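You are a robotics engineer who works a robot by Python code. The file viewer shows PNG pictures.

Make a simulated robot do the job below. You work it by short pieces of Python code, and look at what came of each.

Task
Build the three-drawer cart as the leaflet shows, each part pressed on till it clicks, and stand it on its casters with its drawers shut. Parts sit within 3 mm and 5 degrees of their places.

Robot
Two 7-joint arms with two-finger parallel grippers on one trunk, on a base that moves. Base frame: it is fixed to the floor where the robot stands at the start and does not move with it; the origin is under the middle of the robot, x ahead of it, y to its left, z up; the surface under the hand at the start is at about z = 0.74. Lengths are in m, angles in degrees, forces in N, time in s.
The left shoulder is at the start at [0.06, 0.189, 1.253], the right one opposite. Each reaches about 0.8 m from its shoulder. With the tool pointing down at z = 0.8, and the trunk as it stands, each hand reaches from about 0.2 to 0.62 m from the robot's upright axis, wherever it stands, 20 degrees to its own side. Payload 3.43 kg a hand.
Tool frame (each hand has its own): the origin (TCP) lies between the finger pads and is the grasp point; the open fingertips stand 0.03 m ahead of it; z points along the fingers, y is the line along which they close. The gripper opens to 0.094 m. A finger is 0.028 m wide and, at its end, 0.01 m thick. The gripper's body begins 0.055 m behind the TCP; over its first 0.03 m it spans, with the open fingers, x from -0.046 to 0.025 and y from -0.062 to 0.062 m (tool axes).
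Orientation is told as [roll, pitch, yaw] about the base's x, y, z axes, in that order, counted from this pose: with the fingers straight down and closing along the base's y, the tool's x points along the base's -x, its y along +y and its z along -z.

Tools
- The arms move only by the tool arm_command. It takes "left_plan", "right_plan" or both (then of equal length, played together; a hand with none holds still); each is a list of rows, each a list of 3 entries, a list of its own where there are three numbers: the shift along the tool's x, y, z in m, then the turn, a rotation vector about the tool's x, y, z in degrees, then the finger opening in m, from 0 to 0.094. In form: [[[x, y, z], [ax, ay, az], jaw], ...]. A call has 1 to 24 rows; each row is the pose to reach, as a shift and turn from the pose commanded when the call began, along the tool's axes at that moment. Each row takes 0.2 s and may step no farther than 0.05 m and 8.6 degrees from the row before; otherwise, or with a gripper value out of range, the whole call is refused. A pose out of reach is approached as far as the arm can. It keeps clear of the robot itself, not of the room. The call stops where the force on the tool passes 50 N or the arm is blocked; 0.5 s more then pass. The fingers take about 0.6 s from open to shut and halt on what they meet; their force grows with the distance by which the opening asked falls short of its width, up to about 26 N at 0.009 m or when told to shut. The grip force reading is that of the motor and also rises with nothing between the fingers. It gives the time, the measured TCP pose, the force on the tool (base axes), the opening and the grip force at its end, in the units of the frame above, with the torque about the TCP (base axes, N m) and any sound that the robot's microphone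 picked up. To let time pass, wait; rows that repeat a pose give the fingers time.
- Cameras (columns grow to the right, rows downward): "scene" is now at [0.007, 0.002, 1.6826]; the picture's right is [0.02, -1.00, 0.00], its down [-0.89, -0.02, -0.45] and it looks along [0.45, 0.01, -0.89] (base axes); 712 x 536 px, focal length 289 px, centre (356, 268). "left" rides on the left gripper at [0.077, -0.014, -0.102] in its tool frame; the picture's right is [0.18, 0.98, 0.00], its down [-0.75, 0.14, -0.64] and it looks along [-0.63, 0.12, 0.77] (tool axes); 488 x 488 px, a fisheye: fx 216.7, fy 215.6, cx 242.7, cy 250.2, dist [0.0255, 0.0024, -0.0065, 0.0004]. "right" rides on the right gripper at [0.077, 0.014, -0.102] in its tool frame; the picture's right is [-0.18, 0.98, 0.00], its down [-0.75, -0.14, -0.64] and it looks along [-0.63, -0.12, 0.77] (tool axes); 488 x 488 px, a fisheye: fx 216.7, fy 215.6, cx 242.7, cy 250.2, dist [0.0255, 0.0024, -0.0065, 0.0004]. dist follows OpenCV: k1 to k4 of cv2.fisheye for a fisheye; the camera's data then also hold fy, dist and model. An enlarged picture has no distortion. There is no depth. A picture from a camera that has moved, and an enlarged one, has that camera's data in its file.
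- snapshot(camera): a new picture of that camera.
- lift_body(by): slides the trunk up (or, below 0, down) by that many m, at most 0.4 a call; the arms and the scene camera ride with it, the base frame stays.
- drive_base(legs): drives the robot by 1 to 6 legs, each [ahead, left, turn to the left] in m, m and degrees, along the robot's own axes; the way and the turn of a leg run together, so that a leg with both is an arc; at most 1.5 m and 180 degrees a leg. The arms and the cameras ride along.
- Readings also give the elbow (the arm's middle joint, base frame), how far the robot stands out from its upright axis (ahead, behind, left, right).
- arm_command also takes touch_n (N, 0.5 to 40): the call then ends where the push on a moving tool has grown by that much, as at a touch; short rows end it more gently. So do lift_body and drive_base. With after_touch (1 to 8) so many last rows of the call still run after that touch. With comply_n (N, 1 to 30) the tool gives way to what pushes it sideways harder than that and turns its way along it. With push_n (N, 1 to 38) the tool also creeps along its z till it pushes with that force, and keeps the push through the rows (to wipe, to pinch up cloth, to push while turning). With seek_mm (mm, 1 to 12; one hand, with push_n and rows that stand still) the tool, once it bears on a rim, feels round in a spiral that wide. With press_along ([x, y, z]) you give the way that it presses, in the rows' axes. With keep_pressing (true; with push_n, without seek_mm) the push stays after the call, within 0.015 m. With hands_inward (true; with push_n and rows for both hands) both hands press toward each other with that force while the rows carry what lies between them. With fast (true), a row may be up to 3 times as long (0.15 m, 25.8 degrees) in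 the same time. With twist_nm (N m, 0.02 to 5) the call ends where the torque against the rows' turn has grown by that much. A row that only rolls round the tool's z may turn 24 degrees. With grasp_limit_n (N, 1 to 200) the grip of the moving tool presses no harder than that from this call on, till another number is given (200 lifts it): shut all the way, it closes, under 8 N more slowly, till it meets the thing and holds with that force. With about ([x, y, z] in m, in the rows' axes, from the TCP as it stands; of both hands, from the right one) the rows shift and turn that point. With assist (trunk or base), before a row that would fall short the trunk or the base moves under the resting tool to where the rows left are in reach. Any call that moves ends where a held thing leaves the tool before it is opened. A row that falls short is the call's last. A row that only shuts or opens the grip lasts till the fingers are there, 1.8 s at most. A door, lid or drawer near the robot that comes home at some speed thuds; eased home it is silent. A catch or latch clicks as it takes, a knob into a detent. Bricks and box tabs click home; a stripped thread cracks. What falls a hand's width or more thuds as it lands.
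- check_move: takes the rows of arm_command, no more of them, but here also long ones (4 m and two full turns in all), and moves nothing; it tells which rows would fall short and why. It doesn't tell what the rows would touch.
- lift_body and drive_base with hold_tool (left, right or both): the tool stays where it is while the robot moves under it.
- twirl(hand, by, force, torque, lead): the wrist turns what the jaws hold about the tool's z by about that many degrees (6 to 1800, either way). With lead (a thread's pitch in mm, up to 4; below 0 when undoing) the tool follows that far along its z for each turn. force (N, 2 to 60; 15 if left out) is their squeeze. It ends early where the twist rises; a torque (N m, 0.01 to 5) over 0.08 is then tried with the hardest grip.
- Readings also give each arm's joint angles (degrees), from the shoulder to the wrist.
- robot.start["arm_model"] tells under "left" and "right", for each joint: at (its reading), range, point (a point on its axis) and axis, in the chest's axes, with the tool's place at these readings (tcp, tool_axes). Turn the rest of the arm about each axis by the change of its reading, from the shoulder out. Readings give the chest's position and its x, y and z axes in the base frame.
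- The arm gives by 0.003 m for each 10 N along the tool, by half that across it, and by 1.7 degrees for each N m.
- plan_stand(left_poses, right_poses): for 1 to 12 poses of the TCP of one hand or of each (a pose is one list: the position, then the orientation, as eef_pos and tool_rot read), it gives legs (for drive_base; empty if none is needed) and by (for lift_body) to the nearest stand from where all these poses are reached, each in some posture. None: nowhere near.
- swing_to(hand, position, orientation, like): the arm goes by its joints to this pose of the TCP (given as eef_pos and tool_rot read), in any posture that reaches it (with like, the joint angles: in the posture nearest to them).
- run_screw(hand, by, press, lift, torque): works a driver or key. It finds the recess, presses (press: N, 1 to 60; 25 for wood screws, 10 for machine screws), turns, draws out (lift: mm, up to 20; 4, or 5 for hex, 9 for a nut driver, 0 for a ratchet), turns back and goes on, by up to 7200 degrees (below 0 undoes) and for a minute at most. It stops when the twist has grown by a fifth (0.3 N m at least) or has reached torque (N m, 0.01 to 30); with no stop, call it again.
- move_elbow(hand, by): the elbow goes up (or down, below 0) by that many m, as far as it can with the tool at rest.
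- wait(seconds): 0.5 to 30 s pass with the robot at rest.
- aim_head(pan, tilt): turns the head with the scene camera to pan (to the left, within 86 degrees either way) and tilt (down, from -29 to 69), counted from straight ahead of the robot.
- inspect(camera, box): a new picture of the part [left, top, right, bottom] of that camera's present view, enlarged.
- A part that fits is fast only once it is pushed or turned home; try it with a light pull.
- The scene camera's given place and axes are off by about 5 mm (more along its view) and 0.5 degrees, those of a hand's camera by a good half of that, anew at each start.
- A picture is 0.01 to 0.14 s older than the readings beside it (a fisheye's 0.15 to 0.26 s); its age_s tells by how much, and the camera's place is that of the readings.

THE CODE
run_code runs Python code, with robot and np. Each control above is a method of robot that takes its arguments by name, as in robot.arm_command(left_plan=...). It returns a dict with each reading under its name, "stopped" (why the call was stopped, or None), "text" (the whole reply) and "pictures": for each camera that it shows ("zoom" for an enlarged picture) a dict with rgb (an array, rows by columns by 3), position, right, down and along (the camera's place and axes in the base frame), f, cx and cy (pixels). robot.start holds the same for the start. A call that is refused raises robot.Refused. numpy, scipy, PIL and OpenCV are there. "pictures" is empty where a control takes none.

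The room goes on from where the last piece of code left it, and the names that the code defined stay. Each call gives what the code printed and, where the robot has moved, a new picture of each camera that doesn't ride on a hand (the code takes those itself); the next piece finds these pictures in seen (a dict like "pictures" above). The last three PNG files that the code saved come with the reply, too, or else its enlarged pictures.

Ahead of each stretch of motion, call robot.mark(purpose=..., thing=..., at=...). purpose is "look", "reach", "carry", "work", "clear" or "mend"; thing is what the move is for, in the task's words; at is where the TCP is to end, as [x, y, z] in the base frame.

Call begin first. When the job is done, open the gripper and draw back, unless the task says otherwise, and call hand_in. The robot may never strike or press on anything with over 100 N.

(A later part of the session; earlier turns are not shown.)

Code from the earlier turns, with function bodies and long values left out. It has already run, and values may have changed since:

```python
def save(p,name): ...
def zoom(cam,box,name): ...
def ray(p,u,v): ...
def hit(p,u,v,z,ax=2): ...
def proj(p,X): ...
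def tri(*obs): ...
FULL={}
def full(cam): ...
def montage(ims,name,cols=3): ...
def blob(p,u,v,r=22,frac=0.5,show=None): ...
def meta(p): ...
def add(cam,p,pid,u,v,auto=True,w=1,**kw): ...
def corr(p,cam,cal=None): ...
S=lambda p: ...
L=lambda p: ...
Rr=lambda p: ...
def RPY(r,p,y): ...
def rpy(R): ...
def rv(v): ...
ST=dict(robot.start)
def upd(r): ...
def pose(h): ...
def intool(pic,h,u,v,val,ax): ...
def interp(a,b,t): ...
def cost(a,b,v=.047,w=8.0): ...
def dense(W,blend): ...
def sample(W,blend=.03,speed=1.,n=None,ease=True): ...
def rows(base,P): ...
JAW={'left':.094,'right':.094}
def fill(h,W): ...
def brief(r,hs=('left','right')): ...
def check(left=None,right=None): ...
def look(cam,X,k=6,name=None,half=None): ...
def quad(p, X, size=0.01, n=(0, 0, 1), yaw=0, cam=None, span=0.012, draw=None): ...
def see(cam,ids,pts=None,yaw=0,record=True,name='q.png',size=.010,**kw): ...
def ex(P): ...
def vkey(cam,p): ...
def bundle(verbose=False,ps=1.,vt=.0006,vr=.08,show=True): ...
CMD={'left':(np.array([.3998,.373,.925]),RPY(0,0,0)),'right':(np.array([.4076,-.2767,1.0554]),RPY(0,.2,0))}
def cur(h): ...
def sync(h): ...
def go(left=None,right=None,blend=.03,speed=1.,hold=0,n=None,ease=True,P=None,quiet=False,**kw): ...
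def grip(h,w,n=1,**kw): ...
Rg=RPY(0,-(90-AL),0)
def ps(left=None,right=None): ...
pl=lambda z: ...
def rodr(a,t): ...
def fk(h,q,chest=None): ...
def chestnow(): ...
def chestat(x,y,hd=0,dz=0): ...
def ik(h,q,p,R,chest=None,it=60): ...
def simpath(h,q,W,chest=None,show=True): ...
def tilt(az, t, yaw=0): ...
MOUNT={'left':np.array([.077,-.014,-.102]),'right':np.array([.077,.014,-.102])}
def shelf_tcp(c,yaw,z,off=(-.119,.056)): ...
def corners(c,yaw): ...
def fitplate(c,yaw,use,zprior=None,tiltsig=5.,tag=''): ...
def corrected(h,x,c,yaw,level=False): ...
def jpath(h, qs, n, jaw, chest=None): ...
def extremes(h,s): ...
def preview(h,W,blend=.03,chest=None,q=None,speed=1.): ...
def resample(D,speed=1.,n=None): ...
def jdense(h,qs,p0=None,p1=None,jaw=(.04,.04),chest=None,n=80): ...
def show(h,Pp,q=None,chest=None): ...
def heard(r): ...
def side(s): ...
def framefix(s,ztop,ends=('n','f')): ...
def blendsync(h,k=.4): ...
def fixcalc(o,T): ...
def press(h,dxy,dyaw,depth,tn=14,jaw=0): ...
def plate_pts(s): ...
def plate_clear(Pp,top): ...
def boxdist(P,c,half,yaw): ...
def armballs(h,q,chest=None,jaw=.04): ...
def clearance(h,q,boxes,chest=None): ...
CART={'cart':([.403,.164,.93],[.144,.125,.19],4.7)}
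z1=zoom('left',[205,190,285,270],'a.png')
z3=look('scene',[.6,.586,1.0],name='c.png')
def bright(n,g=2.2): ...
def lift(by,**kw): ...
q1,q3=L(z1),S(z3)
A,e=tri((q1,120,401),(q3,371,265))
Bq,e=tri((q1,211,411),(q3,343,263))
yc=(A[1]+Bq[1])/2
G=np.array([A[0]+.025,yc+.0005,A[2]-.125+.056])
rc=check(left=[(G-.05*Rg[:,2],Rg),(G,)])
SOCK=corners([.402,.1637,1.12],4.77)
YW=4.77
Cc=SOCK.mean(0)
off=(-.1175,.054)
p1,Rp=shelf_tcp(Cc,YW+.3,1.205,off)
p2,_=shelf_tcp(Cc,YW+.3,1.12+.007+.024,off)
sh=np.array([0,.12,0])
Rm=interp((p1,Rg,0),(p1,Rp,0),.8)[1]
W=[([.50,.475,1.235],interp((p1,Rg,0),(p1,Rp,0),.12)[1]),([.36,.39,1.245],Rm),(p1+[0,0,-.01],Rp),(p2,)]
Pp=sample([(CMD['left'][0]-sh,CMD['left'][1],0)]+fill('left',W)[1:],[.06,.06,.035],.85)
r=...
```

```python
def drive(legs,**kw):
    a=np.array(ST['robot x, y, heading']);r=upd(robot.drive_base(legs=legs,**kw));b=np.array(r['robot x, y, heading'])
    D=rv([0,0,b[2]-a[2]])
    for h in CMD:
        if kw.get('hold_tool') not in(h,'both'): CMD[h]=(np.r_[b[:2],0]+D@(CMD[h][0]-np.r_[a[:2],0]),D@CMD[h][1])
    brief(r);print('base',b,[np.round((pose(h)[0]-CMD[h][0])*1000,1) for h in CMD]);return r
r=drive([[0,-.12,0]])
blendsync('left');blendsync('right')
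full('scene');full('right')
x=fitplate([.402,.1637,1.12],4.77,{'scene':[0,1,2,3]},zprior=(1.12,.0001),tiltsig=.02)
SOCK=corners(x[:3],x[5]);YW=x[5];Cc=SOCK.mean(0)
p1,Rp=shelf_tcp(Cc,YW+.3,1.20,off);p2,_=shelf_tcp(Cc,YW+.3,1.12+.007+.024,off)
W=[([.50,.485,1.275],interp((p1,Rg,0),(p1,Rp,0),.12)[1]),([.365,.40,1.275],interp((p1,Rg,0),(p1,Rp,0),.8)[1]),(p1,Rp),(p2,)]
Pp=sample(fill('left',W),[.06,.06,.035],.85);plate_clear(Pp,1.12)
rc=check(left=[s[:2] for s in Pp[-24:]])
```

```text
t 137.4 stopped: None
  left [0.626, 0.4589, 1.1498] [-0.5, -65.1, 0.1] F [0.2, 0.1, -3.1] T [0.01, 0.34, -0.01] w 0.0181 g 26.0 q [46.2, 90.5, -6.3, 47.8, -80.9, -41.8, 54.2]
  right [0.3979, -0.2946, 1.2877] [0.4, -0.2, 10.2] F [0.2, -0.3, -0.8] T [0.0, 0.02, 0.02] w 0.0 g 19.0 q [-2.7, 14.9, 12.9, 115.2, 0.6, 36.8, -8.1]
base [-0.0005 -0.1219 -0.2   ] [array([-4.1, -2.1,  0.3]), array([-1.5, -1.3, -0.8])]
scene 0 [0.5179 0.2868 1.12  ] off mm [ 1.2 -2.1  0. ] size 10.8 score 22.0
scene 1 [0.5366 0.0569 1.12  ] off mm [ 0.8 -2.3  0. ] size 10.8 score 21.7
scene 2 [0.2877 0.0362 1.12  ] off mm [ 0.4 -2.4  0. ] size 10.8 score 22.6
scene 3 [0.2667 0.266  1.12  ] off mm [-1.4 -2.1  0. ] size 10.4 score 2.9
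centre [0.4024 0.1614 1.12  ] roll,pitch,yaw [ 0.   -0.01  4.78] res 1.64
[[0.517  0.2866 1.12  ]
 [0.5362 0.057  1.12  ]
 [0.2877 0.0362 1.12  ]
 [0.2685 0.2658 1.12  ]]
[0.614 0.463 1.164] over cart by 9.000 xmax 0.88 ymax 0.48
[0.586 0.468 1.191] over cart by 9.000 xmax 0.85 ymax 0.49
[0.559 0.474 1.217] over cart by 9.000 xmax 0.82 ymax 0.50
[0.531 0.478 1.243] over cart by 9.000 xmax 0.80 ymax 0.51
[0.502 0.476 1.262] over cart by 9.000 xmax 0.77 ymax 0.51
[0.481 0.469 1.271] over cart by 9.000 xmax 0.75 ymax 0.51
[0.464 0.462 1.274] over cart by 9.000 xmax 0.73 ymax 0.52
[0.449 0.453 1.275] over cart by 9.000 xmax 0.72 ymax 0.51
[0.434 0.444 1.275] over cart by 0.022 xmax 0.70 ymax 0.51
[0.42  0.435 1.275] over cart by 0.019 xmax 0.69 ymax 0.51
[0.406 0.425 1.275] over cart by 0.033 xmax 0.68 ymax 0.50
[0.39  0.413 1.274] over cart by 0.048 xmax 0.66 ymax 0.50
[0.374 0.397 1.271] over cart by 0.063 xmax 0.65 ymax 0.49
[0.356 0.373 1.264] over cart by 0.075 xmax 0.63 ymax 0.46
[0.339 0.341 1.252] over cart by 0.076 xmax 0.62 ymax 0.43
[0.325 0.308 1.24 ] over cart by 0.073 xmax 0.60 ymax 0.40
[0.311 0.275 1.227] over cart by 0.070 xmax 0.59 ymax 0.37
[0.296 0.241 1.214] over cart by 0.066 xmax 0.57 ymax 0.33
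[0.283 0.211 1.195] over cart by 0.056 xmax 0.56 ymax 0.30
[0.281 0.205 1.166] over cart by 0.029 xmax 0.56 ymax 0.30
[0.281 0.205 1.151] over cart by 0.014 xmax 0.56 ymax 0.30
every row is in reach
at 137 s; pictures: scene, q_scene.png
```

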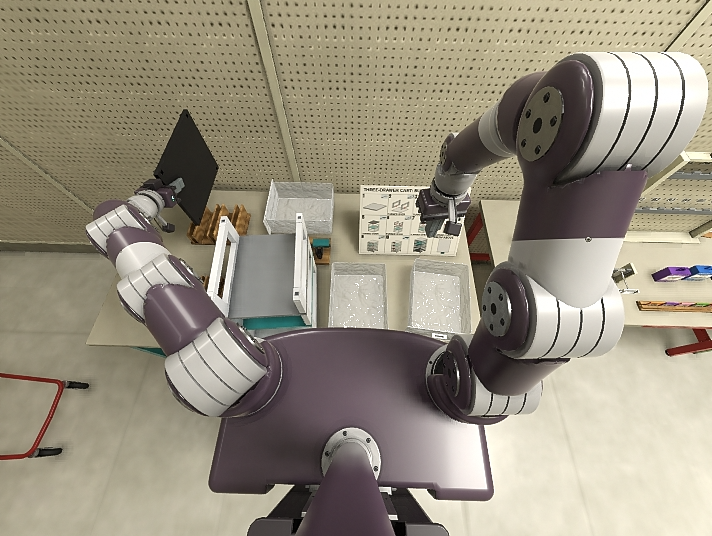

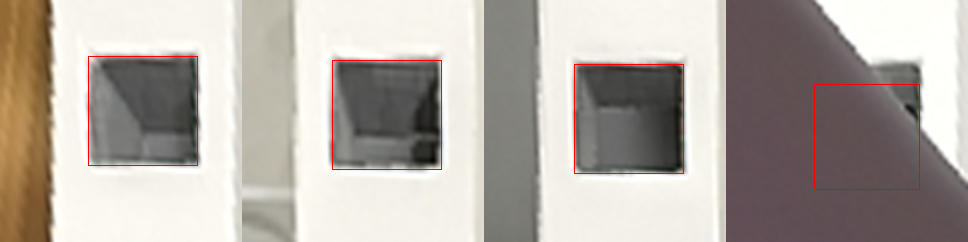

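```python
r=upd(robot.wait(seconds=.5));blendsync('left');blendsync('right');print(r['robot x, y, heading'])
full('scene');full('right')
x=fitplate([.402,.1637,1.12],4.77,{'scene':[0,1,2]},zprior=(1.12,.0001),tiltsig=.02)
SOCK=corners(x[:3],x[5]);YW=x[5];Cc=SOCK.mean(0)
p1,Rp=shelf_tcp(Cc,YW+.3,1.20,off);p2,_=shelf_tcp(Cc,YW+.3,1.12+.007+.024,off)
W=[([.50,.485,1.28],interp((p1,Rg,0),(p1,Rp,0),.12)[1]),([.365,.40,1.28],interp((p1,Rg,0),(p1,Rp,0),.8)[1]),(p1,Rp),(p2,)]
r=go(left=W,blend=[.06,.06,.035],speed=.85,hold=2)
full('scene');full('right');zz=zoom('scene',[190,195,340,325],'a.png');bright('a.png');save(FULL['right'],'b.png')
```

```text
[-0.0005, -0.1216, -0.2]
scene 0 [0.5176 0.2879 1.12  ] off mm [ 0.9 -0.9  0. ] size 10.8 score 22.4
scene 1 [0.5365 0.0587 1.12  ] off mm [ 0.6 -0.5  0. ] size 10.8 score 22.5
scene 2 [0.2876 0.0374 1.12  ] off mm [ 0.3 -1.2  0. ] size 10.8 score 22.8
centre [0.4026 0.1628 1.12  ] roll,pitch,yaw [ 0.   -0.    4.77] res 0.34
[[0.5173 0.288  1.12  ]
 [0.5364 0.0584 1.12  ]
 [0.2879 0.0376 1.12  ]
 [0.2687 0.2672 1.12  ]]
t 142.8 stopped: None
  left [0.2803, 0.2042, 1.1502] [-90.0, 0.0, 70.4] F [-0.7, 0.5, -3.3] T [0.09, 0.29, 0.0] w 0.0181 g 26.6 q [82.6, 70.4, 28.3, 108.8, -100.9, -84.3, 63.0]
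  | left_mean force: [-0.26, 0.0, -3.01]
  | right_mean force: [0.22, -0.14, 0.35]
  | left joints allow a turn about the tool's z of: [250.0, -110.0]
  read-cmd left [-0.5 -2.  -0.8 -0.   0.   0.3]
at 143 s; pictures: scene, q_scene.png, a.png, b.png
```

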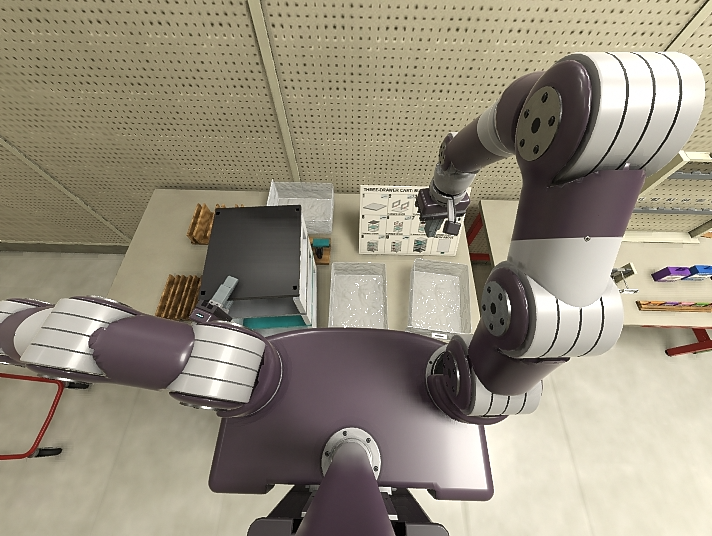

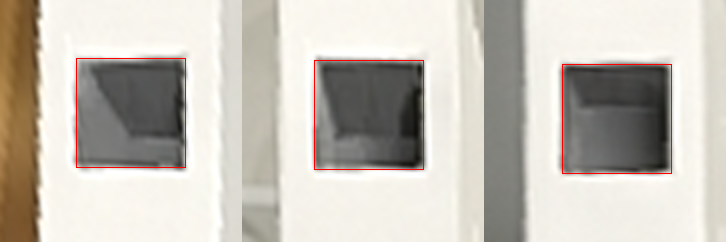

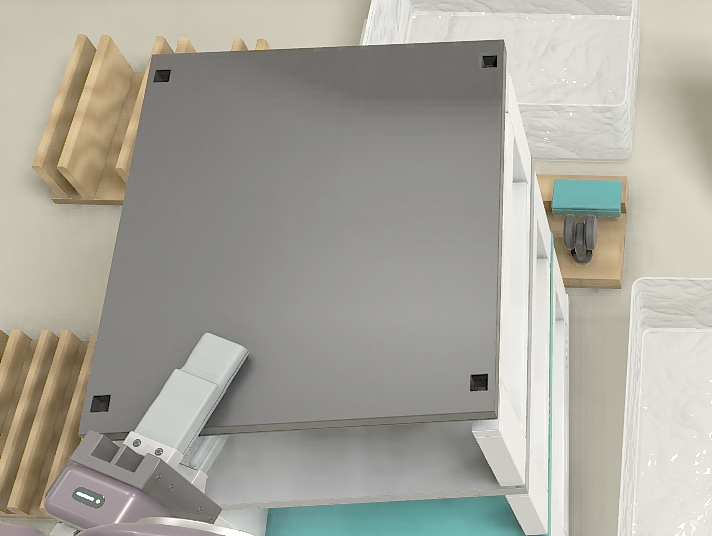

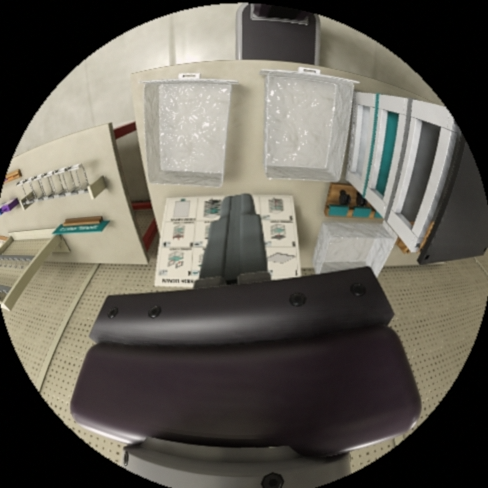

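```python
x=fitplate([Cc[0],Cc[1],1.157],YW,{'scene':[0,1,2,3],'right':[1]},tiltsig=.5);print(SOCK);bright('q_scene.png');bright('q_right.png')
z2=look('right',SOCK[1]+[0,0,.01],half=16,name='a.png');bright('a.png',1.6)
print(quad(z2,SOCK[1],cam='right',yaw=YW)[1:])
```

```text
scene 0 [0.5166 0.2889 1.157 ] off mm [-0.7  0.9  0. ] size 10.8 score 12.1
scene 1 [0.5358 0.0591 1.157 ] off mm [-0.7  0.7  0. ] size 10.8 score 11.2
scene 2 [0.2876 0.0368 1.157 ] off mm [-0.3 -0.8  0. ] size 11.2 score 15.2
scene 3 [0.2675 0.2669 1.157 ] off mm [-1.2 -0.3  0. ] size 11.2 score 13.2
right 1 [0.5328 0.054  1.157 ] off mm [-3.7 -4.3  0. ] size 10.4 score 10.7
centre [0.4026 0.1634 1.1553] roll,pitch,yaw [ 0.66 -0.    5.11] res 0.79
[[0.5166 0.2892 1.1566]
 [0.5371 0.0598 1.1539]
 [0.2887 0.0375 1.1539]
 [0.2681 0.267  1.1566]]
[[0.5173 0.288  1.12  ]
 [0.5364 0.0584 1.12  ]
 [0.2879 0.0376 1.12  ]
 [0.2687 0.2672 1.12  ]]
(array([0.5336, 0.0557, 1.12  ]), np.float64(0.010400000000000027), np.float32(13.3470125))
at 143 s; pictures: q_scene.png, q_right.png, a.png
```

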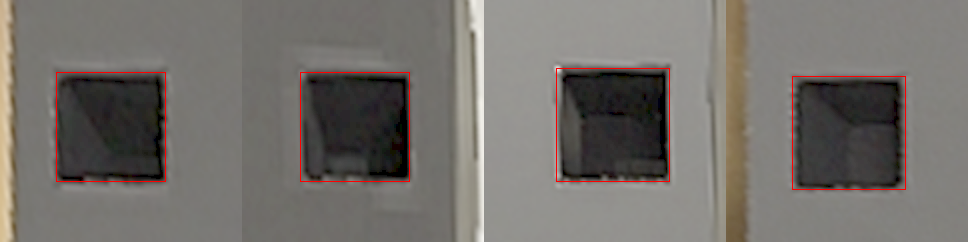

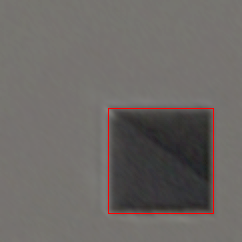

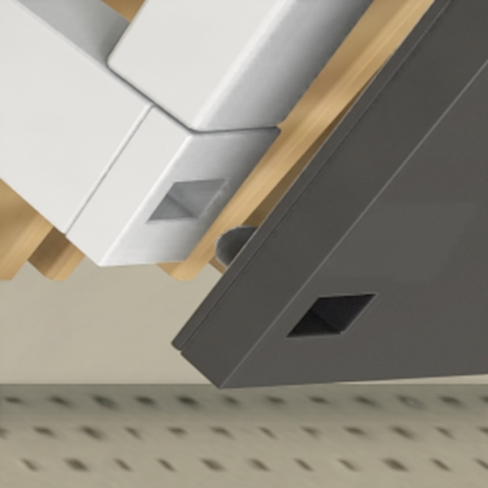

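```python
xx=np.array([.4024,.1631,1.156,0,0,5.08]);p,R=corrected('left',xx,Cc,YW);print(p,CMD['left'][0])
robot.mark(purpose='work',thing='black shelf',at=[float(p[0]),float(p[1]),1.127])
dz=[-.004,-.007,-.010,-.012,-.014,-.016,-.018,-.020,-.022,-.0225]
r=go(P={'left':[(p+[0,0,d],R,0) for d in dz]},touch_n=8)
full('scene');full('right')
x2=fitplate([Cc[0],Cc[1],1.134],YW,{'scene':[0,1,2,3]},tiltsig=.5)
z2=look('right',SOCK[1]+[0,0,.01],half=16,name='a.png');bright('a.png',1.6)
```

```text
[0.2812 0.2065 1.151 ] [0.2808 0.2062 1.151 ]
t 145.1 stopped: stopped in row 9 (left hand): the force on the tool changed by as much as was asked; the commanded pose now lies on the row's line, as far along as the tool got
  left [0.2793, 0.2053, 1.1348] [-90.0, -0.3, 70.3] F [0.2, 0.4, 2.2] T [0.03, 0.34, -0.01] w 0.0181 g 26.5 q [82.9, 73.3, 28.2, 105.8, -101.2, -84.3, 62.8]
  | left joints allow a turn about the tool's z of: [250.0, -110.0]
  | stopped in row 9 (left hand): the force on the tool changed by as much as was asked; the commanded pose now lies on the row's line, as far along as the tool got
  read-cmd left [0. 0. 0. 0. 0. 0.]
scene 0 [0.5221 0.2948 1.134 ] off mm [4.8 6.8 0. ] size 10.4 score 8.0
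scene 1 [0.5419 0.0622 1.134 ] off mm [5.5 3.9 0. ] size 10.8 score 11.1
scene 2 [0.2902 0.0394 1.134 ] off mm [2.3 1.8 0. ] size 11.2 score 15.2
scene 3 [0.2697 0.2725 1.134 ] off mm [1.  5.3 0. ] size 11.2 score 13.3
centre [0.4005 0.1633 1.1434] roll,pitch,yaw [ 0.19 -0.09  5.07] res 0.24
[[0.5146 0.2891 1.144 ]
 [0.5349 0.0596 1.1432]
 [0.2865 0.0375 1.1428]
 [0.2661 0.267  1.1436]]
at 145 s; pictures: scene, q_scene.png, a.png
```

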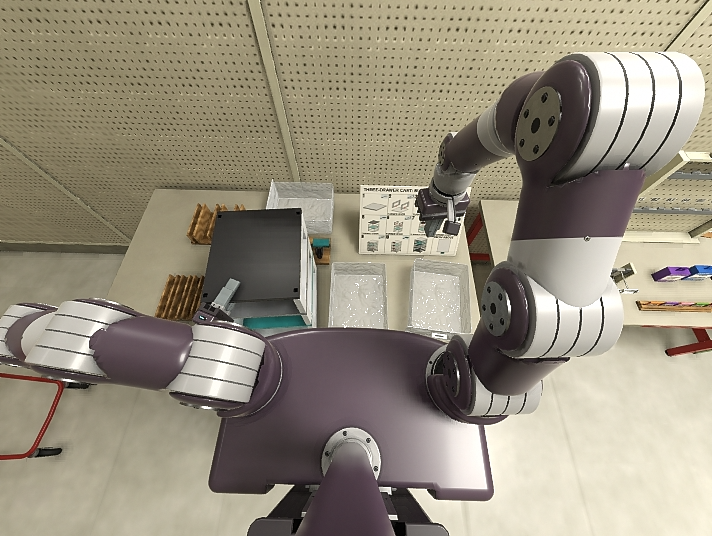

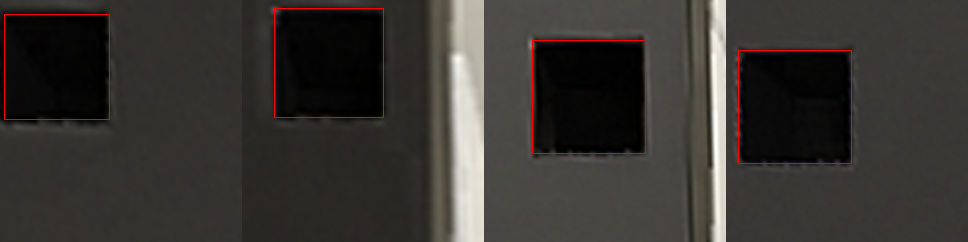

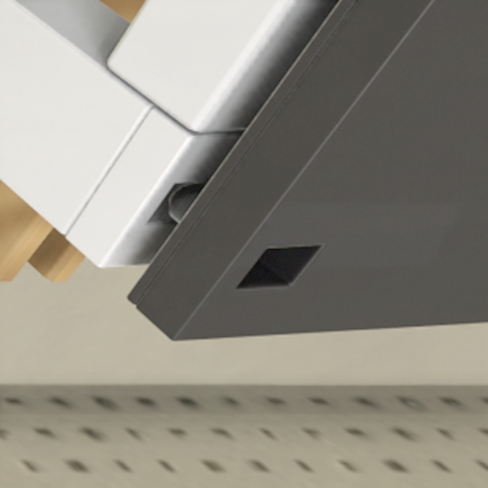

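```python
CMD['left']=(np.r_[p[:2],ST['left_eef_pos'][2]],R)
p,R=corrected('left',x2,Cc,YW);print(p-CMD['left'][0])
robot.mark(purpose='mend',thing='black shelf',at=[float(p[0]),float(p[1]),1.127])
r=go(P={'left':[(p+[0,0,d],R,0) for d in(.002,.001,-.001,-.003,-.005,-.007,-.008,-.008)]},touch_n=10)
full('scene');full('right')
x3=fitplate([Cc[0],Cc[1],1.136],YW,{'scene':[0,1,2,3]},tiltsig=.5)
z2=look('right',SOCK[1]+[0,0,.01],half=16,name='a.png');bright('a.png',1.6)
```

```text
[0.0023 0.0001 0.    ]
t 146.8 stopped: None
  left [0.2815, 0.2059, 1.1267] [-90.3, -0.1, 70.1] F [-0.3, 2.5, -0.3] T [0.05, 0.23, 0.09] w 0.0181 g 25.6 q [82.3, 75.1, 27.9, 104.0, -101.1, -84.8, 63.5]
  | left joints allow a turn about the tool's z of: [260.0, -110.0]
  read-cmd left [-1.9 -0.7 -0.1 -0.  -0.3  0.6]
scene 0 [0.5166 0.2883 1.136 ] off mm [-0.6  0.3  0. ] size 10.8 score 12.0
scene 1 [0.5362 0.0591 1.136 ] off mm [-0.3  0.8  0. ] size 10.8 score 10.7
scene 2 [0.2873 0.0378 1.136 ] off mm [-0.6  0.1  0. ] size 11.2 score 14.7
scene 3 [0.2675 0.2669 1.136 ] off mm [-1.2 -0.3  0. ] size 11.2 score 12.8
centre [0.4021 0.1632 1.1355] roll,pitch,yaw [-0.11 -0.22  4.83] res 0.13
[[0.5166 0.2885 1.1358]
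 [0.536  0.059  1.1362]
 [0.2875 0.038  1.1353]
 [0.2681 0.2675 1.1348]]
at 147 s; pictures: scene, q_scene.png, a.png
```

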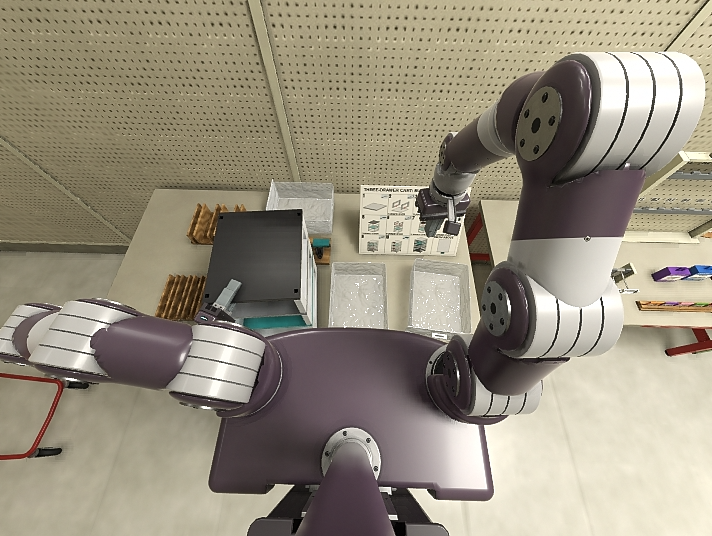

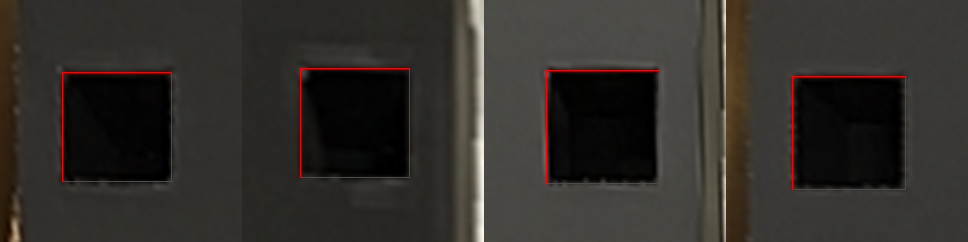

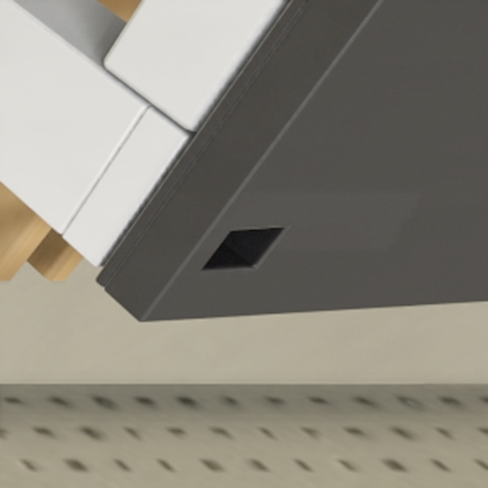

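```python
p,R=CMD['left'];pr=p-.085*R[:,2]
Rflat=rv([-90,0,0])@RPY(0,-90,0)   # tool along +x, jaws closing vertically
def Rside(az): return rv([0,0,az])@Rflat
print(Rside(-20.2).round(2),R.round(2))
Rs=Rside(-65+YW);GS=Cc*[1,1,0]+rv([0,0,YW])@np.array([0,.124-.022,.8735]);PS=GS-.085*Rs[:,2];DZ=.19
WL=[(pr,R,.04),([.225,.335,1.10],Rside(-38),.06),(PS+[0,0,DZ],Rs,.078)]
JAW['left']=.04
CART={'cart':([*Cc[:2],.937],[.144,.125,.197],YW)}
PL=sample(fill('left',WL),[.015,.04]);JAW['left']=0;show('left',PL)
for s in PL: print(round(boxdist(extremes('left',s),*[np.array(k) for k in CART['cart']]).min(),3),end=' ')
Rt2=tilt(52,25,30);TP=np.array([Cc[0],Cc[1],1.134])-.03*Rt2[:,2]
WR=[([.40,-.05,1.27],tilt(52,12,20)),(TP+[0,0,.07],Rt2),(TP+[0,0,.02],)]
rc=check(left=[s[:2] for s in PL]);rc=check(right=WR+[(TP,)])
ch=chestat(0,-.1216,0,.161-DZ)
q,e=ik('left',ST['left_joint angles'],PS+[0,0,DZ],Rs)
EN=np.array([.375,-.16+.124-.022,.8735])
_=simpath('left',q,[(PS,Rs,0),(GS,Rs,0),(EN,Rside(-65),0),(EN-.085*Rside(-65)[:,2],Rside(-65),0)],ch)
```

```text
[[-0.35  0.    0.94]
 [-0.94  0.   -0.35]
 [-0.   -1.   -0.  ]] [[-0.35 -0.    0.94]
 [-0.94  0.   -0.35]
 [-0.   -1.   -0.  ]]
[0.259 0.216 1.127] [  88.   75.   27.  103. -107.  -82.   66.] 0.000 minz 1.065 maxx 0.297 y 0.157 0.278
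[0.216 0.232 1.127] [  98.   75.   25.  102. -117.  -80.   71.] 0.000 minz 1.065 maxx 0.253 y 0.174 0.295
[0.212 0.273 1.117] [  96.   79.   18.   92. -122.  -85.   82.] 0.000 minz 1.055 maxx 0.249 y 0.229 0.339
[0.224 0.315 1.105] [  91.   85.   11.   80. -125.  -92.   93.] 0.000 minz 1.043 maxx 0.260 y 0.283 0.384
[0.254 0.335 1.092] [  84.   93.    6.   68. -126.  -98.  101.] 0.000 minz 1.030 maxx 0.289 y 0.301 0.406
[0.298 0.337 1.079] [  76.  101.    0.   56. -124. -103.  109.] 0.000 minz 1.017 maxx 0.331 y 0.301 0.409
[0.334 0.338 1.069] [  70.  113.   -6.   39. -122. -110.  119.] 0.000 minz 1.007 maxx 0.365 y 0.301 0.409
[0.352 0.338 1.064] [  67.  125.  -12.   21. -117. -115.  130.] 0.004 minz 1.002 maxx 0.381 y 0.301 0.409
-0.037 -0.001 -0.0 0.009 0.024 0.02 0.018 0.016 every row is in reach
every row is in reach
[0.394 0.264 0.874] [  58.  106.   -0.   50. -116. -101.  112.] err 0.0000 wrist [0.29 0.44 0.87] elbow [0.22 0.32 1.11]
[ 0.375 -0.058  0.874] [ 15.  88.  24.  88. -80. -93.  71.] err 0.0000 wrist [0.29 0.13 0.87] elbow [0.34 0.14 1.14]
[0.339 0.019 0.874] [  36.   88.   24.   88. -100.  -86.   71.] err 0.0000 wrist [0.25 0.2  0.87] elbow [0.3  0.24 1.14]
at 147 s; pictures: scene
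```

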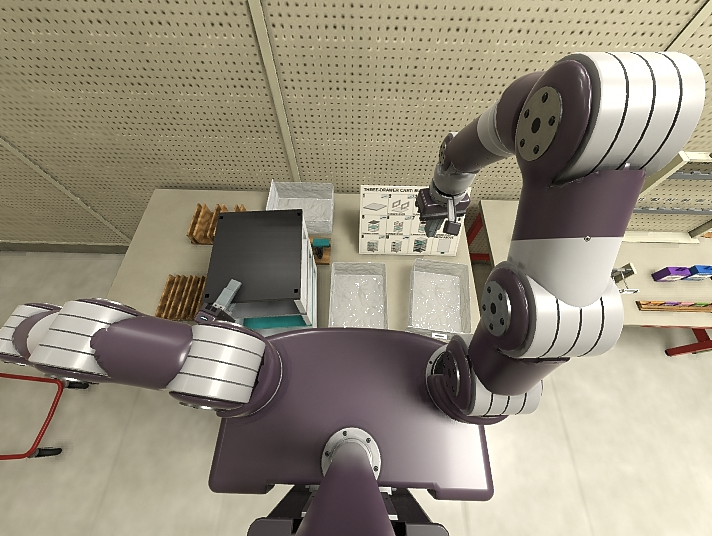

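```python
AZ=-63;Rs=Rside(AZ+YW);GS=Cc*[1,1,0]+rv([0,0,YW])@np.array([-.005,.124-.02,.8735]);PS=GS-.08*Rs[:,2];DZ=.245
pr=p-.092*R[:,2]
WL=[(pr,R,.04),([.205,.35,1.122],Rside(-36),.06),(PS+[0,0,DZ],Rs,.078)]
JAW['left']=.04;PL=sample(fill('left',WL),[.015,.04]);JAW['left']=0;show('left',PL)
for s in PL: print(round(boxdist(extremes('left',s),*[np.array(k) for k in CART['cart']]).min(),3),end=' ')
rc=check(left=[s[:2] for s in PL])
ch=chestat(0,-.1216,0,.161-DZ)
q,e=ik('right',[-30,30,35,110,0,5,-60],np.array([.255,-.175,.815]),RPY(0,0,90),ch,200);print(np.round(q),e)
q,e=ik('right',q,np.array([.27,-.52,.99]),RPY(0,0,90),ch,200);print(np.round(q),e)
ps(right=[((.255,-.175,.815+DZ),RPY(0,0,90)),((.255,-.175,.99+DZ),RPY(0,0,90)),((.27,-.52,.99+DZ),RPY(0,0,90))])
```

```text
[0.261 0.215 1.127] [  87.   75.   27.  103. -106.  -83.   66.] 0.000 minz 1.065 maxx 0.299 y 0.156 0.277
[0.221 0.23  1.127] [  97.   75.   25.  102. -116.  -80.   70.] 0.000 minz 1.065 maxx 0.259 y 0.171 0.292
[0.199 0.26  1.126] [ 100.   76.   21.   97. -123.  -82.   79.] 0.000 minz 1.064 maxx 0.236 y 0.208 0.324
[0.202 0.303 1.124] [  96.   79.   15.   88. -125.  -89.   88.] 0.000 minz 1.062 maxx 0.239 y 0.264 0.370
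[0.215 0.339 1.122] [  91.   84.    9.   78. -127.  -96.   97.] 0.000 minz 1.060 maxx 0.251 y 0.307 0.409
[0.253 0.345 1.121] [  84.   88.    5.   71. -126.  -99.  102.] 0.000 minz 1.059 maxx 0.288 y 0.310 0.416
[0.296 0.34  1.12 ] [  76.   92.    3.   65. -125. -102.  107.] 0.000 minz 1.058 maxx 0.329 y 0.304 0.411
[0.33  0.336 1.119] [  70.   96.   -1.   59. -123. -105.  112.] 0.000 minz 1.057 maxx 0.361 y 0.299 0.407
[0.347 0.334 1.118] [  68.   99.   -2.   54. -122. -107.  115.] 0.000 minz 1.056 maxx 0.377 y 0.297 0.405
-0.037 -0.006 0.014 0.023 0.035 0.033 0.024 0.016 0.013 every row is in reach
[-35.  36.  44. 111.  -0. -11. -55.] 3.800504088858574e-05
[  45.   17.   17.  124.   -0.   22. -135.] 2.22366518578078e-05
legs: [] by: 0.0
at 147 s; pictures: scene
```

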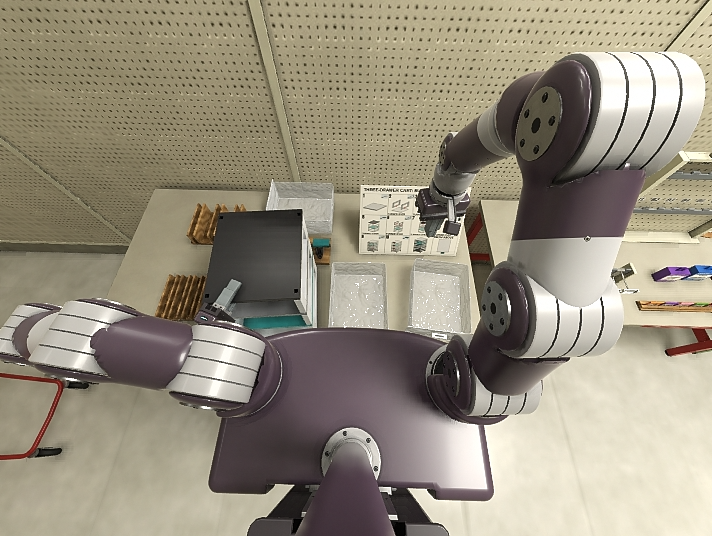

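```python
for by,dz,az in((-.12,-.085,-63),(-.05,-.03,-63),(0,0,-63),(0,.04,-63),(0,0,-75),(.04,.03,-70),(.04,.06,-63)):
    ch=chestat(0,by,0,dz);Rs_=Rside(az+YW);out=[]
    for P in(GS-.08*Rs_[:,2],GS):
        q,e=ik('left',[60,90,15,70,-115,-100,105],P,Rs_,ch,200);out.append('%s %.3f %s'%(np.round(q),e,clearance('left',q,CART,ch)))
    qr,e=ik('right',[0,30,40,110,0,0,-90],np.array([.255,-.175,.815]),RPY(0,0,90),ch,200)
    print(by,dz,az,*out,np.round(qr),sep='\n   ')
```

```text
-0.12
   -0.085
   -63
   [  68.   97.    3.   51. -122. -107.  115.] 0.000 cart 0.035(mid)
   [  59.   88.   10.   64. -116.  -98.  107.] 0.000 cart -0.005(mid)
   [-35.  33.  49. 109.  -0. -10. -55.]
-0.05
   -0.03
   -63
   [  64.   98.    9.   57. -122.  -99.  104.] 0.000 cart 0.054(mid)
   [  54.   93.   14.   65. -112.  -93.   98.] 0.000 cart 0.016(cam)
   [-18.  44.  52. 104.  -0. -20. -72.]
0
   0
   -63
   [  61.   99.   13.   59. -119.  -94.   98.] 0.000 cart 0.080(mid)
   [  49.   96.   17.   65. -107.  -90.   92.] 0.000 cart 0.016(cam)
   [ -4.  51.  53.  99.   0. -23. -86.]
0
   0.04
   -63
   [  61.  111.    8.   48. -119.  -96.  102.] 0.000 cart 0.077(mid)
   [  49.  107.   13.   55. -107.  -92.   95.] 0.000 cart 0.016(cam)
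   [ -4.  59.  53.  91.   0. -24. -86.]
0
   0
   -75
   [  56.  108.    5.   46. -125. -102.  107.] 0.000 cart 0.055(mid)
   [  46.  100.   12.   57. -116.  -95.   99.] 0.000 cart 0.026(body)
   [ -4.  51.  53.  99.   0. -23. -86.]
0.04
   0.03
   -70
   [  55.  107.   10.   52. -120.  -95.   99.] 0.000 cart 0.090(mid)
   [  43.  103.   15.   58. -108.  -91.   93.] 0.000 cart 0.022(body)
   [  8.  57.  53.  93.   0. -23. -98.]
0.04
   0.06
   -63
   [  58.  112.   11.   49. -116.  -93.   97.] 0.000 cart 0.088(body)
   [  44.  110.   14.   54. -102.  -90.   92.] 0.000 cart 0.016(cam)
   [  8.  64.  52.  87.   0. -23. -98.]
at 147 s; pictures: none, as the robot has not moved
```

```python
robot.mark(purpose='clear',thing='black shelf',at=pr.tolist())
r=grip('left',.04,quiet=True);print(heard(r))
r=go(left=[(pr,R,.04)]);assert not r['stopped']
robot.mark(purpose='reach',thing='black shelf (right hand) and cart side (left hand)',at=[float(Cc[0]),float(Cc[1]),1.178])
r=drive([[0,.12,0]]);blendsync('left');blendsync('right')
DZ=.16
WL=[(PS+[0,0,DZ],Rs,.078)]
WR=[([.40,.05,1.26],RPY(0,0,14)),([Cc[0],Cc[1],1.225],RPY(0,0,15)),([Cc[0],Cc[1],1.178],)]
PL=sample(fill('left',WL));print([round(boxdist(extremes('left',s),*[np.array(k) for k in CART['cart']]).min(),3) for s in PL])
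rc=check(left=WL,right=WR[1:2]);rc=check(right=WR)
```

```text
[]
t 148.4 stopped: None
  left [0.1953, 0.2365, 1.1266] [-89.7, 0.3, 69.6] F [0.6, 0.7, -0.1] T [0.02, -0.01, -0.02] w 0.0402 g 0.1 q [103.6, 74.8, 24.1, 100.9, -122.4, -79.0, 73.6]
  | left joints allow a turn about the tool's z of: [250.0, -100.0]
  read-cmd left [-2.  -2.4 -0.2 -0.2  0.4  0.1]
t 150.3 stopped: None
  left [0.1941, 0.357, 1.1275] [-89.9, 0.3, 69.6] F [-0.9, 0.1, -0.5] T [0.0, 0.0, 0.02] w 0.0402 g 0.1 q [103.6, 74.8, 24.2, 100.9, -122.4, -78.9, 73.5]
  right [0.3986, -0.1698, 1.2882] [0.2, -0.2, 10.3] F [-0.3, -0.1, -0.9] T [0.02, -0.03, 0.03] w 0.0 g 18.6 q [-2.7, 15.2, 12.9, 114.9, 0.6, 36.9, -8.1]
base [ 0.0001 -0.0009  0.2   ] [array([-1.2, -4.1,  0.7]), array([-2.2, -1. ,  0.2])]
[np.float64(0.055), np.float64(0.043), np.float64(0.033), np.float64(0.023), np.float64(0.016), np.float64(0.013)]
every row is in reach
every row is in reach
at 150 s; pictures: scene
```

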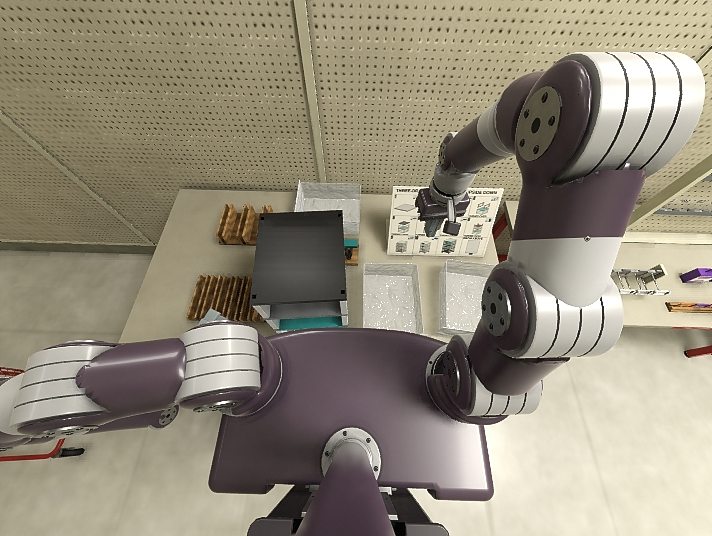

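```python
blendsync('left',.7)
WL=[(PS+[0,.004,DZ],Rs,.078)]
r=go(left=WL,right=WR,blend=.04);assert not r['stopped']
blendsync('left');blendsync('right')
robot.mark(purpose='work',thing='black shelf',at=[float(Cc[0]),float(Cc[1]),1.164])
p,R=CMD['right']
r=go(P={'right':[(np.r_[p[:2],z],R,0) for z in (1.174,1.170,1.167,1.164,1.162,1.160,1.158,1.156,1.154,1.154)]},touch_n=30)
```

```text
t 153.2 stopped: None
  left [0.348, 0.3373, 1.0322] [-90.2, 0.2, 31.5] F [0.2, -1.2, 0.7] T [0.0, 0.0, 0.01] w 0.078 g 0.0 q [60.8, 101.2, 7.9, 62.5, -119.0, -94.2, 97.4]
  right [0.4019, 0.1622, 1.18] [-0.1, -0.1, 15.0] F [0.2, -0.2, 0.5] T [0.0, 0.01, 0.0] w 0.0 g 19.0 q [-45.8, 50.7, 9.6, 77.1, -0.2, 42.5, 31.0]
  | left joints allow a turn about the tool's z of: [280.0, -70.0]
  | right joints allow a turn about the tool's z of: [140.0, -200.0]
  read-cmd left [ 1.2 -0.7 -1.3 -0.3  0.1 -0.3]
  read-cmd right [-0.7 -0.6  2.  -0.1 -0.1 -0. ]
t 155.5 stopped: None
  right [0.4018, 0.1626, 1.1618] [0.0, -0.2, 15.0] F [-0.1, -3.3, 20.4] T [-0.16, 0.22, 0.05] w 0.0 g 18.7 q [-45.7, 53.2, 10.0, 75.4, -0.1, 41.3, 30.9]
  | right joints allow a turn about the tool's z of: [140.0, -200.0]
  | heard: snap
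  read-cmd right [-0.5  0.   7.8  0.1 -0.1  0. ]
at 155 s; pictures: scene
```

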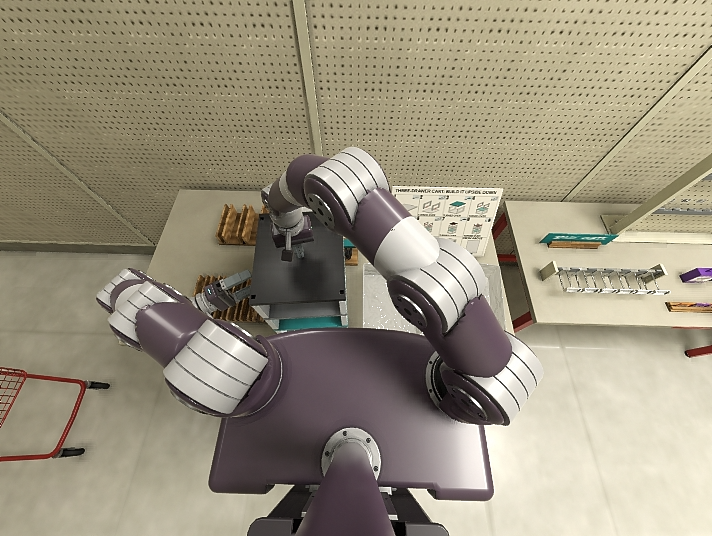

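```python
GD=np.array([.2555,-.180,.815]);RD=RPY(0,0,90.7)
WR=[([.402,.1626,1.205],),([.33,-.10,1.20],RPY(0,0,55),.035),(GD+[0,0,DZ+.04],RD),(GD+[0,0,DZ],)]
rc=check(right=WR);assert 'every row' in rc['text']
robot.mark(purpose='reach',thing='drawer in the way',at=GD.tolist())
r=go(right=WR,blend=[.02,.05,.03],hold=1);blendsync('right')
full('right');full('scene');save(FULL['right'],'a.png');z1=zoom('right',[170,120,330,280],'b.png')
x=fitplate([Cc[0],Cc[1],1.133],YW,{'scene':[0,1,2,3]},zprior=(1.133,.0005),tiltsig=.02)
```

```text
every row is in reach
t 158.7 stopped: None
  right [0.2551, -0.1796, 0.9753] [0.1, -0.1, 90.7] F [-0.1, 0.0, -0.6] T [-0.01, -0.01, 0.01] w 0.0351 g 0.1 q [-2.3, 55.0, 46.2, 104.3, -0.4, -25.4, -87.9]
  | right joints allow a turn about the tool's z of: [260.0, -80.0]
  read-cmd right [-0.4  0.4  0.3  0.1  0.1  0. ]
scene 0 [0.5174 0.2892 1.133 ] off mm [0.1 1.2 0. ] size 10.8 score 12.2
scene 1 [0.537  0.0592 1.133 ] off mm [0.5 0.8 0. ] size 10.4 score 11.4
scene 2 [0.2877 0.0378 1.133 ] off mm [-0.2  0.2  0. ] size 10.8 score 12.1
scene 3 [0.2681 0.268  1.133 ] off mm [-0.7  0.7  0. ] size 11.2 score 13.8
centre [0.4021 0.1634 1.1337] roll,pitch,yaw [ 0.   -0.    4.88] res 0.42
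[[0.5165 0.2887 1.1337]
 [0.5361 0.0592 1.1337]
 [0.2876 0.038  1.1337]
 [0.268  0.2675 1.1337]]
at 159 s; pictures: scene, a.png, b.png, q_scene.png
```

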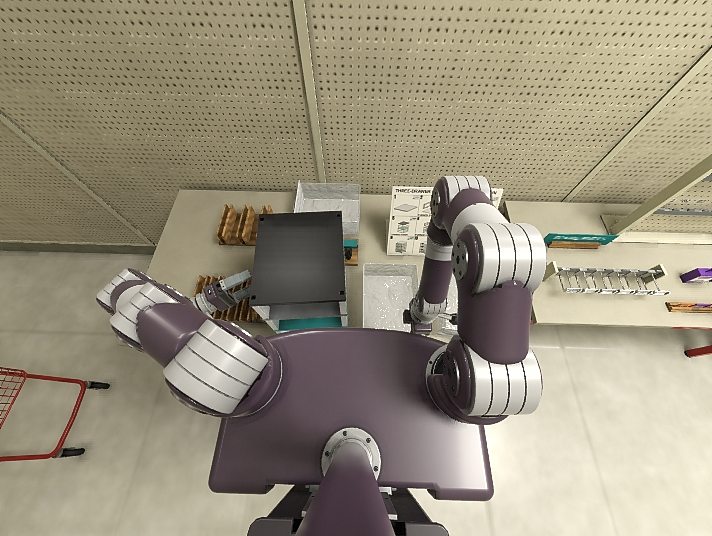

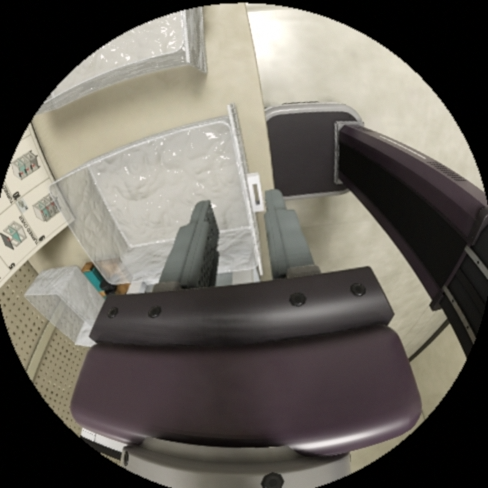

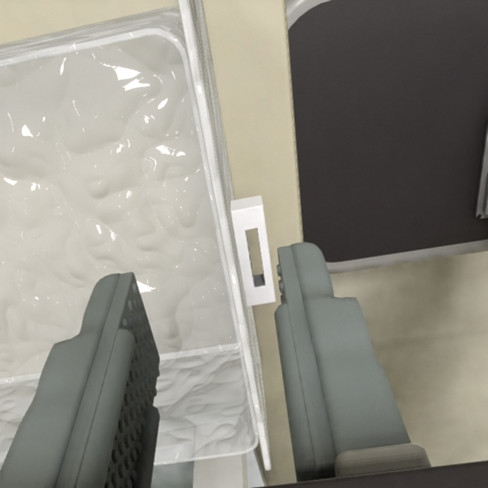

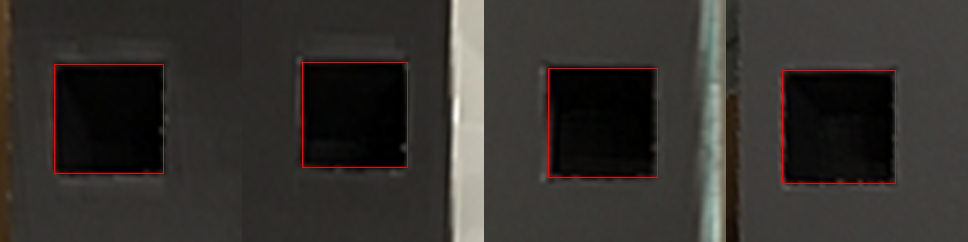

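```python
q=Rr(z1);print([hit(q,*s,.815) for s in[(231,211),(263,205),(246,305),(275,302)]]);print([hit(q,*s,.85) for s in[(185,0),(268,470),(179,0),(191,0)]])
assert hit(q,263,205,.815)[1]>GD[1]+.014+.003
r=lift(-DZ,touch_n=8)
print(clearance('left',ST['left_joint angles'],CART),clearance('right',ST['right_joint angles'],CART))
full('left');save(FULL['left'],'a.png');z2=zoom('left',[150,100,350,300],'b.png')
```

```text
[array([ 0.2544, -0.1583,  0.815 ]), array([ 0.2391, -0.1586,  0.815 ]), array([ 0.2544, -0.1071,  0.815 ]), array([ 0.239 , -0.1063,  0.815 ])]
[array([ 0.2568, -0.2432,  0.85  ]), array([ 0.2553, -0.016 ,  0.85  ]), array([ 0.2588, -0.2436,  0.85  ]), array([ 0.2549, -0.2429,  0.85  ])]
t 169.5 stopped: None
  left [0.3479, 0.3366, 0.8735] [-90.0, 0.1, 31.6] F [0.6, 0.7, 0.5] T [-0.05, -0.01, -0.02] w 0.078 g 0.0 q [60.8, 104.6, 1.5, 65.8, -119.0, -94.0, 97.0]
  right [0.2549, -0.1793, 0.8151] [0.1, -0.1, 90.7] F [1.1, -0.3, 0.6] T [-0.01, 0.0, 0.03] w 0.0351 g 0.1 q [-2.4, 56.3, 44.3, 105.5, -0.3, -26.0, -88.0]
trunk [-0.824, 0.166] [array([ 0.6, -1.1,  0.5]), array([-0.4,  0.5, -0. ])]
cart 0.077(mid) cart 0.157(elbow)
at 170 s; pictures: scene, a.png, b.png
```

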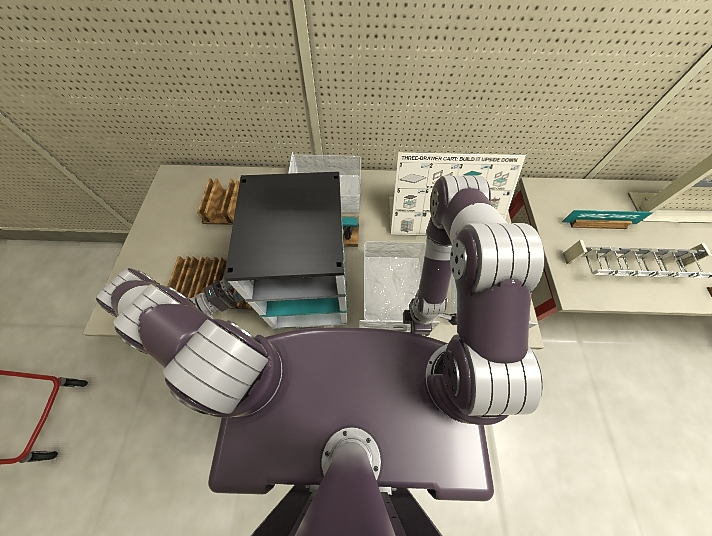

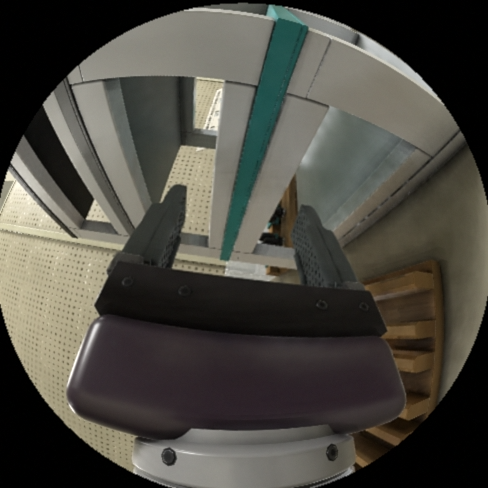

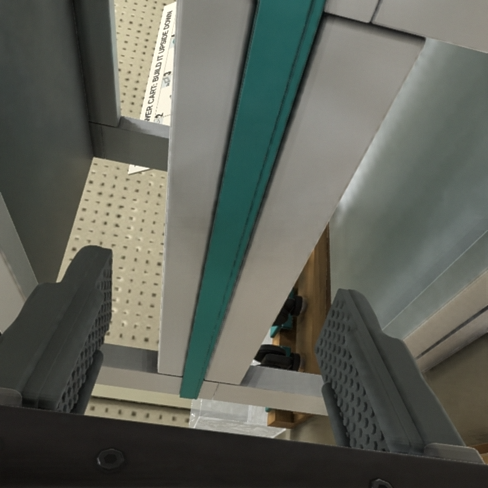

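```python
Cc=x[:3].copy();YW=x[5];e2=rv([0,0,YW])@np.array([0,1.,0])
def hitplane(p,u,v,P0,n):
    o,d=ray(p,u,v);return o+d*((np.array(P0)-o)@n)/(d@n)
q=L(z2);print([hitplane(q,*s,Cc+.1242*e2,e2) for s in[(179,0),(159,372),(424,38),(240,385),(257,0),(324,15)]])
zs=[hitplane(q,*s,Cc+.1242*e2,e2)[2] for s in[(179,0),(424,38)]];print('sandwich',zs,np.mean(zs),'tcp by camera',FULL['left']['position']-pose('left')[1]@MOUNT['left'])
r=grip('right',0)
```

```text
[array([0.29  , 0.2784, 0.8958]), array([0.4982, 0.2962, 0.8958]), array([0.2858, 0.2781, 0.8398]), array([0.501 , 0.2964, 0.8384]), array([0.2866, 0.2781, 0.8788]), array([0.2862, 0.2781, 0.8635])]
sandwich [np.float64(0.8957610764037721), np.float64(0.8397589595007133)] 0.8677600179522427 tcp by camera [0.3482 0.3369 0.8722]
t 170.5 stopped: None
  right [0.2549, -0.1794, 0.8149] [-0.2, 0.1, 90.6] F [0.8, -0.2, 2.0] T [-0.19, -0.26, -0.02] w 0.0115 g 25.7 q [-2.4, 56.4, 44.5, 105.5, -0.1, -26.6, -88.1]
  | left_mean force: [-0.19, -0.03, 0.0]
  | right_mean force: [0.34, -0.14, 0.12]
  | right joints allow a turn about the tool's z of: [260.0, -80.0]
  read-cmd right [-0.4  0.4 -0.2 -0.1 -0.2 -0.1]
at 170 s; pictures: scene
```

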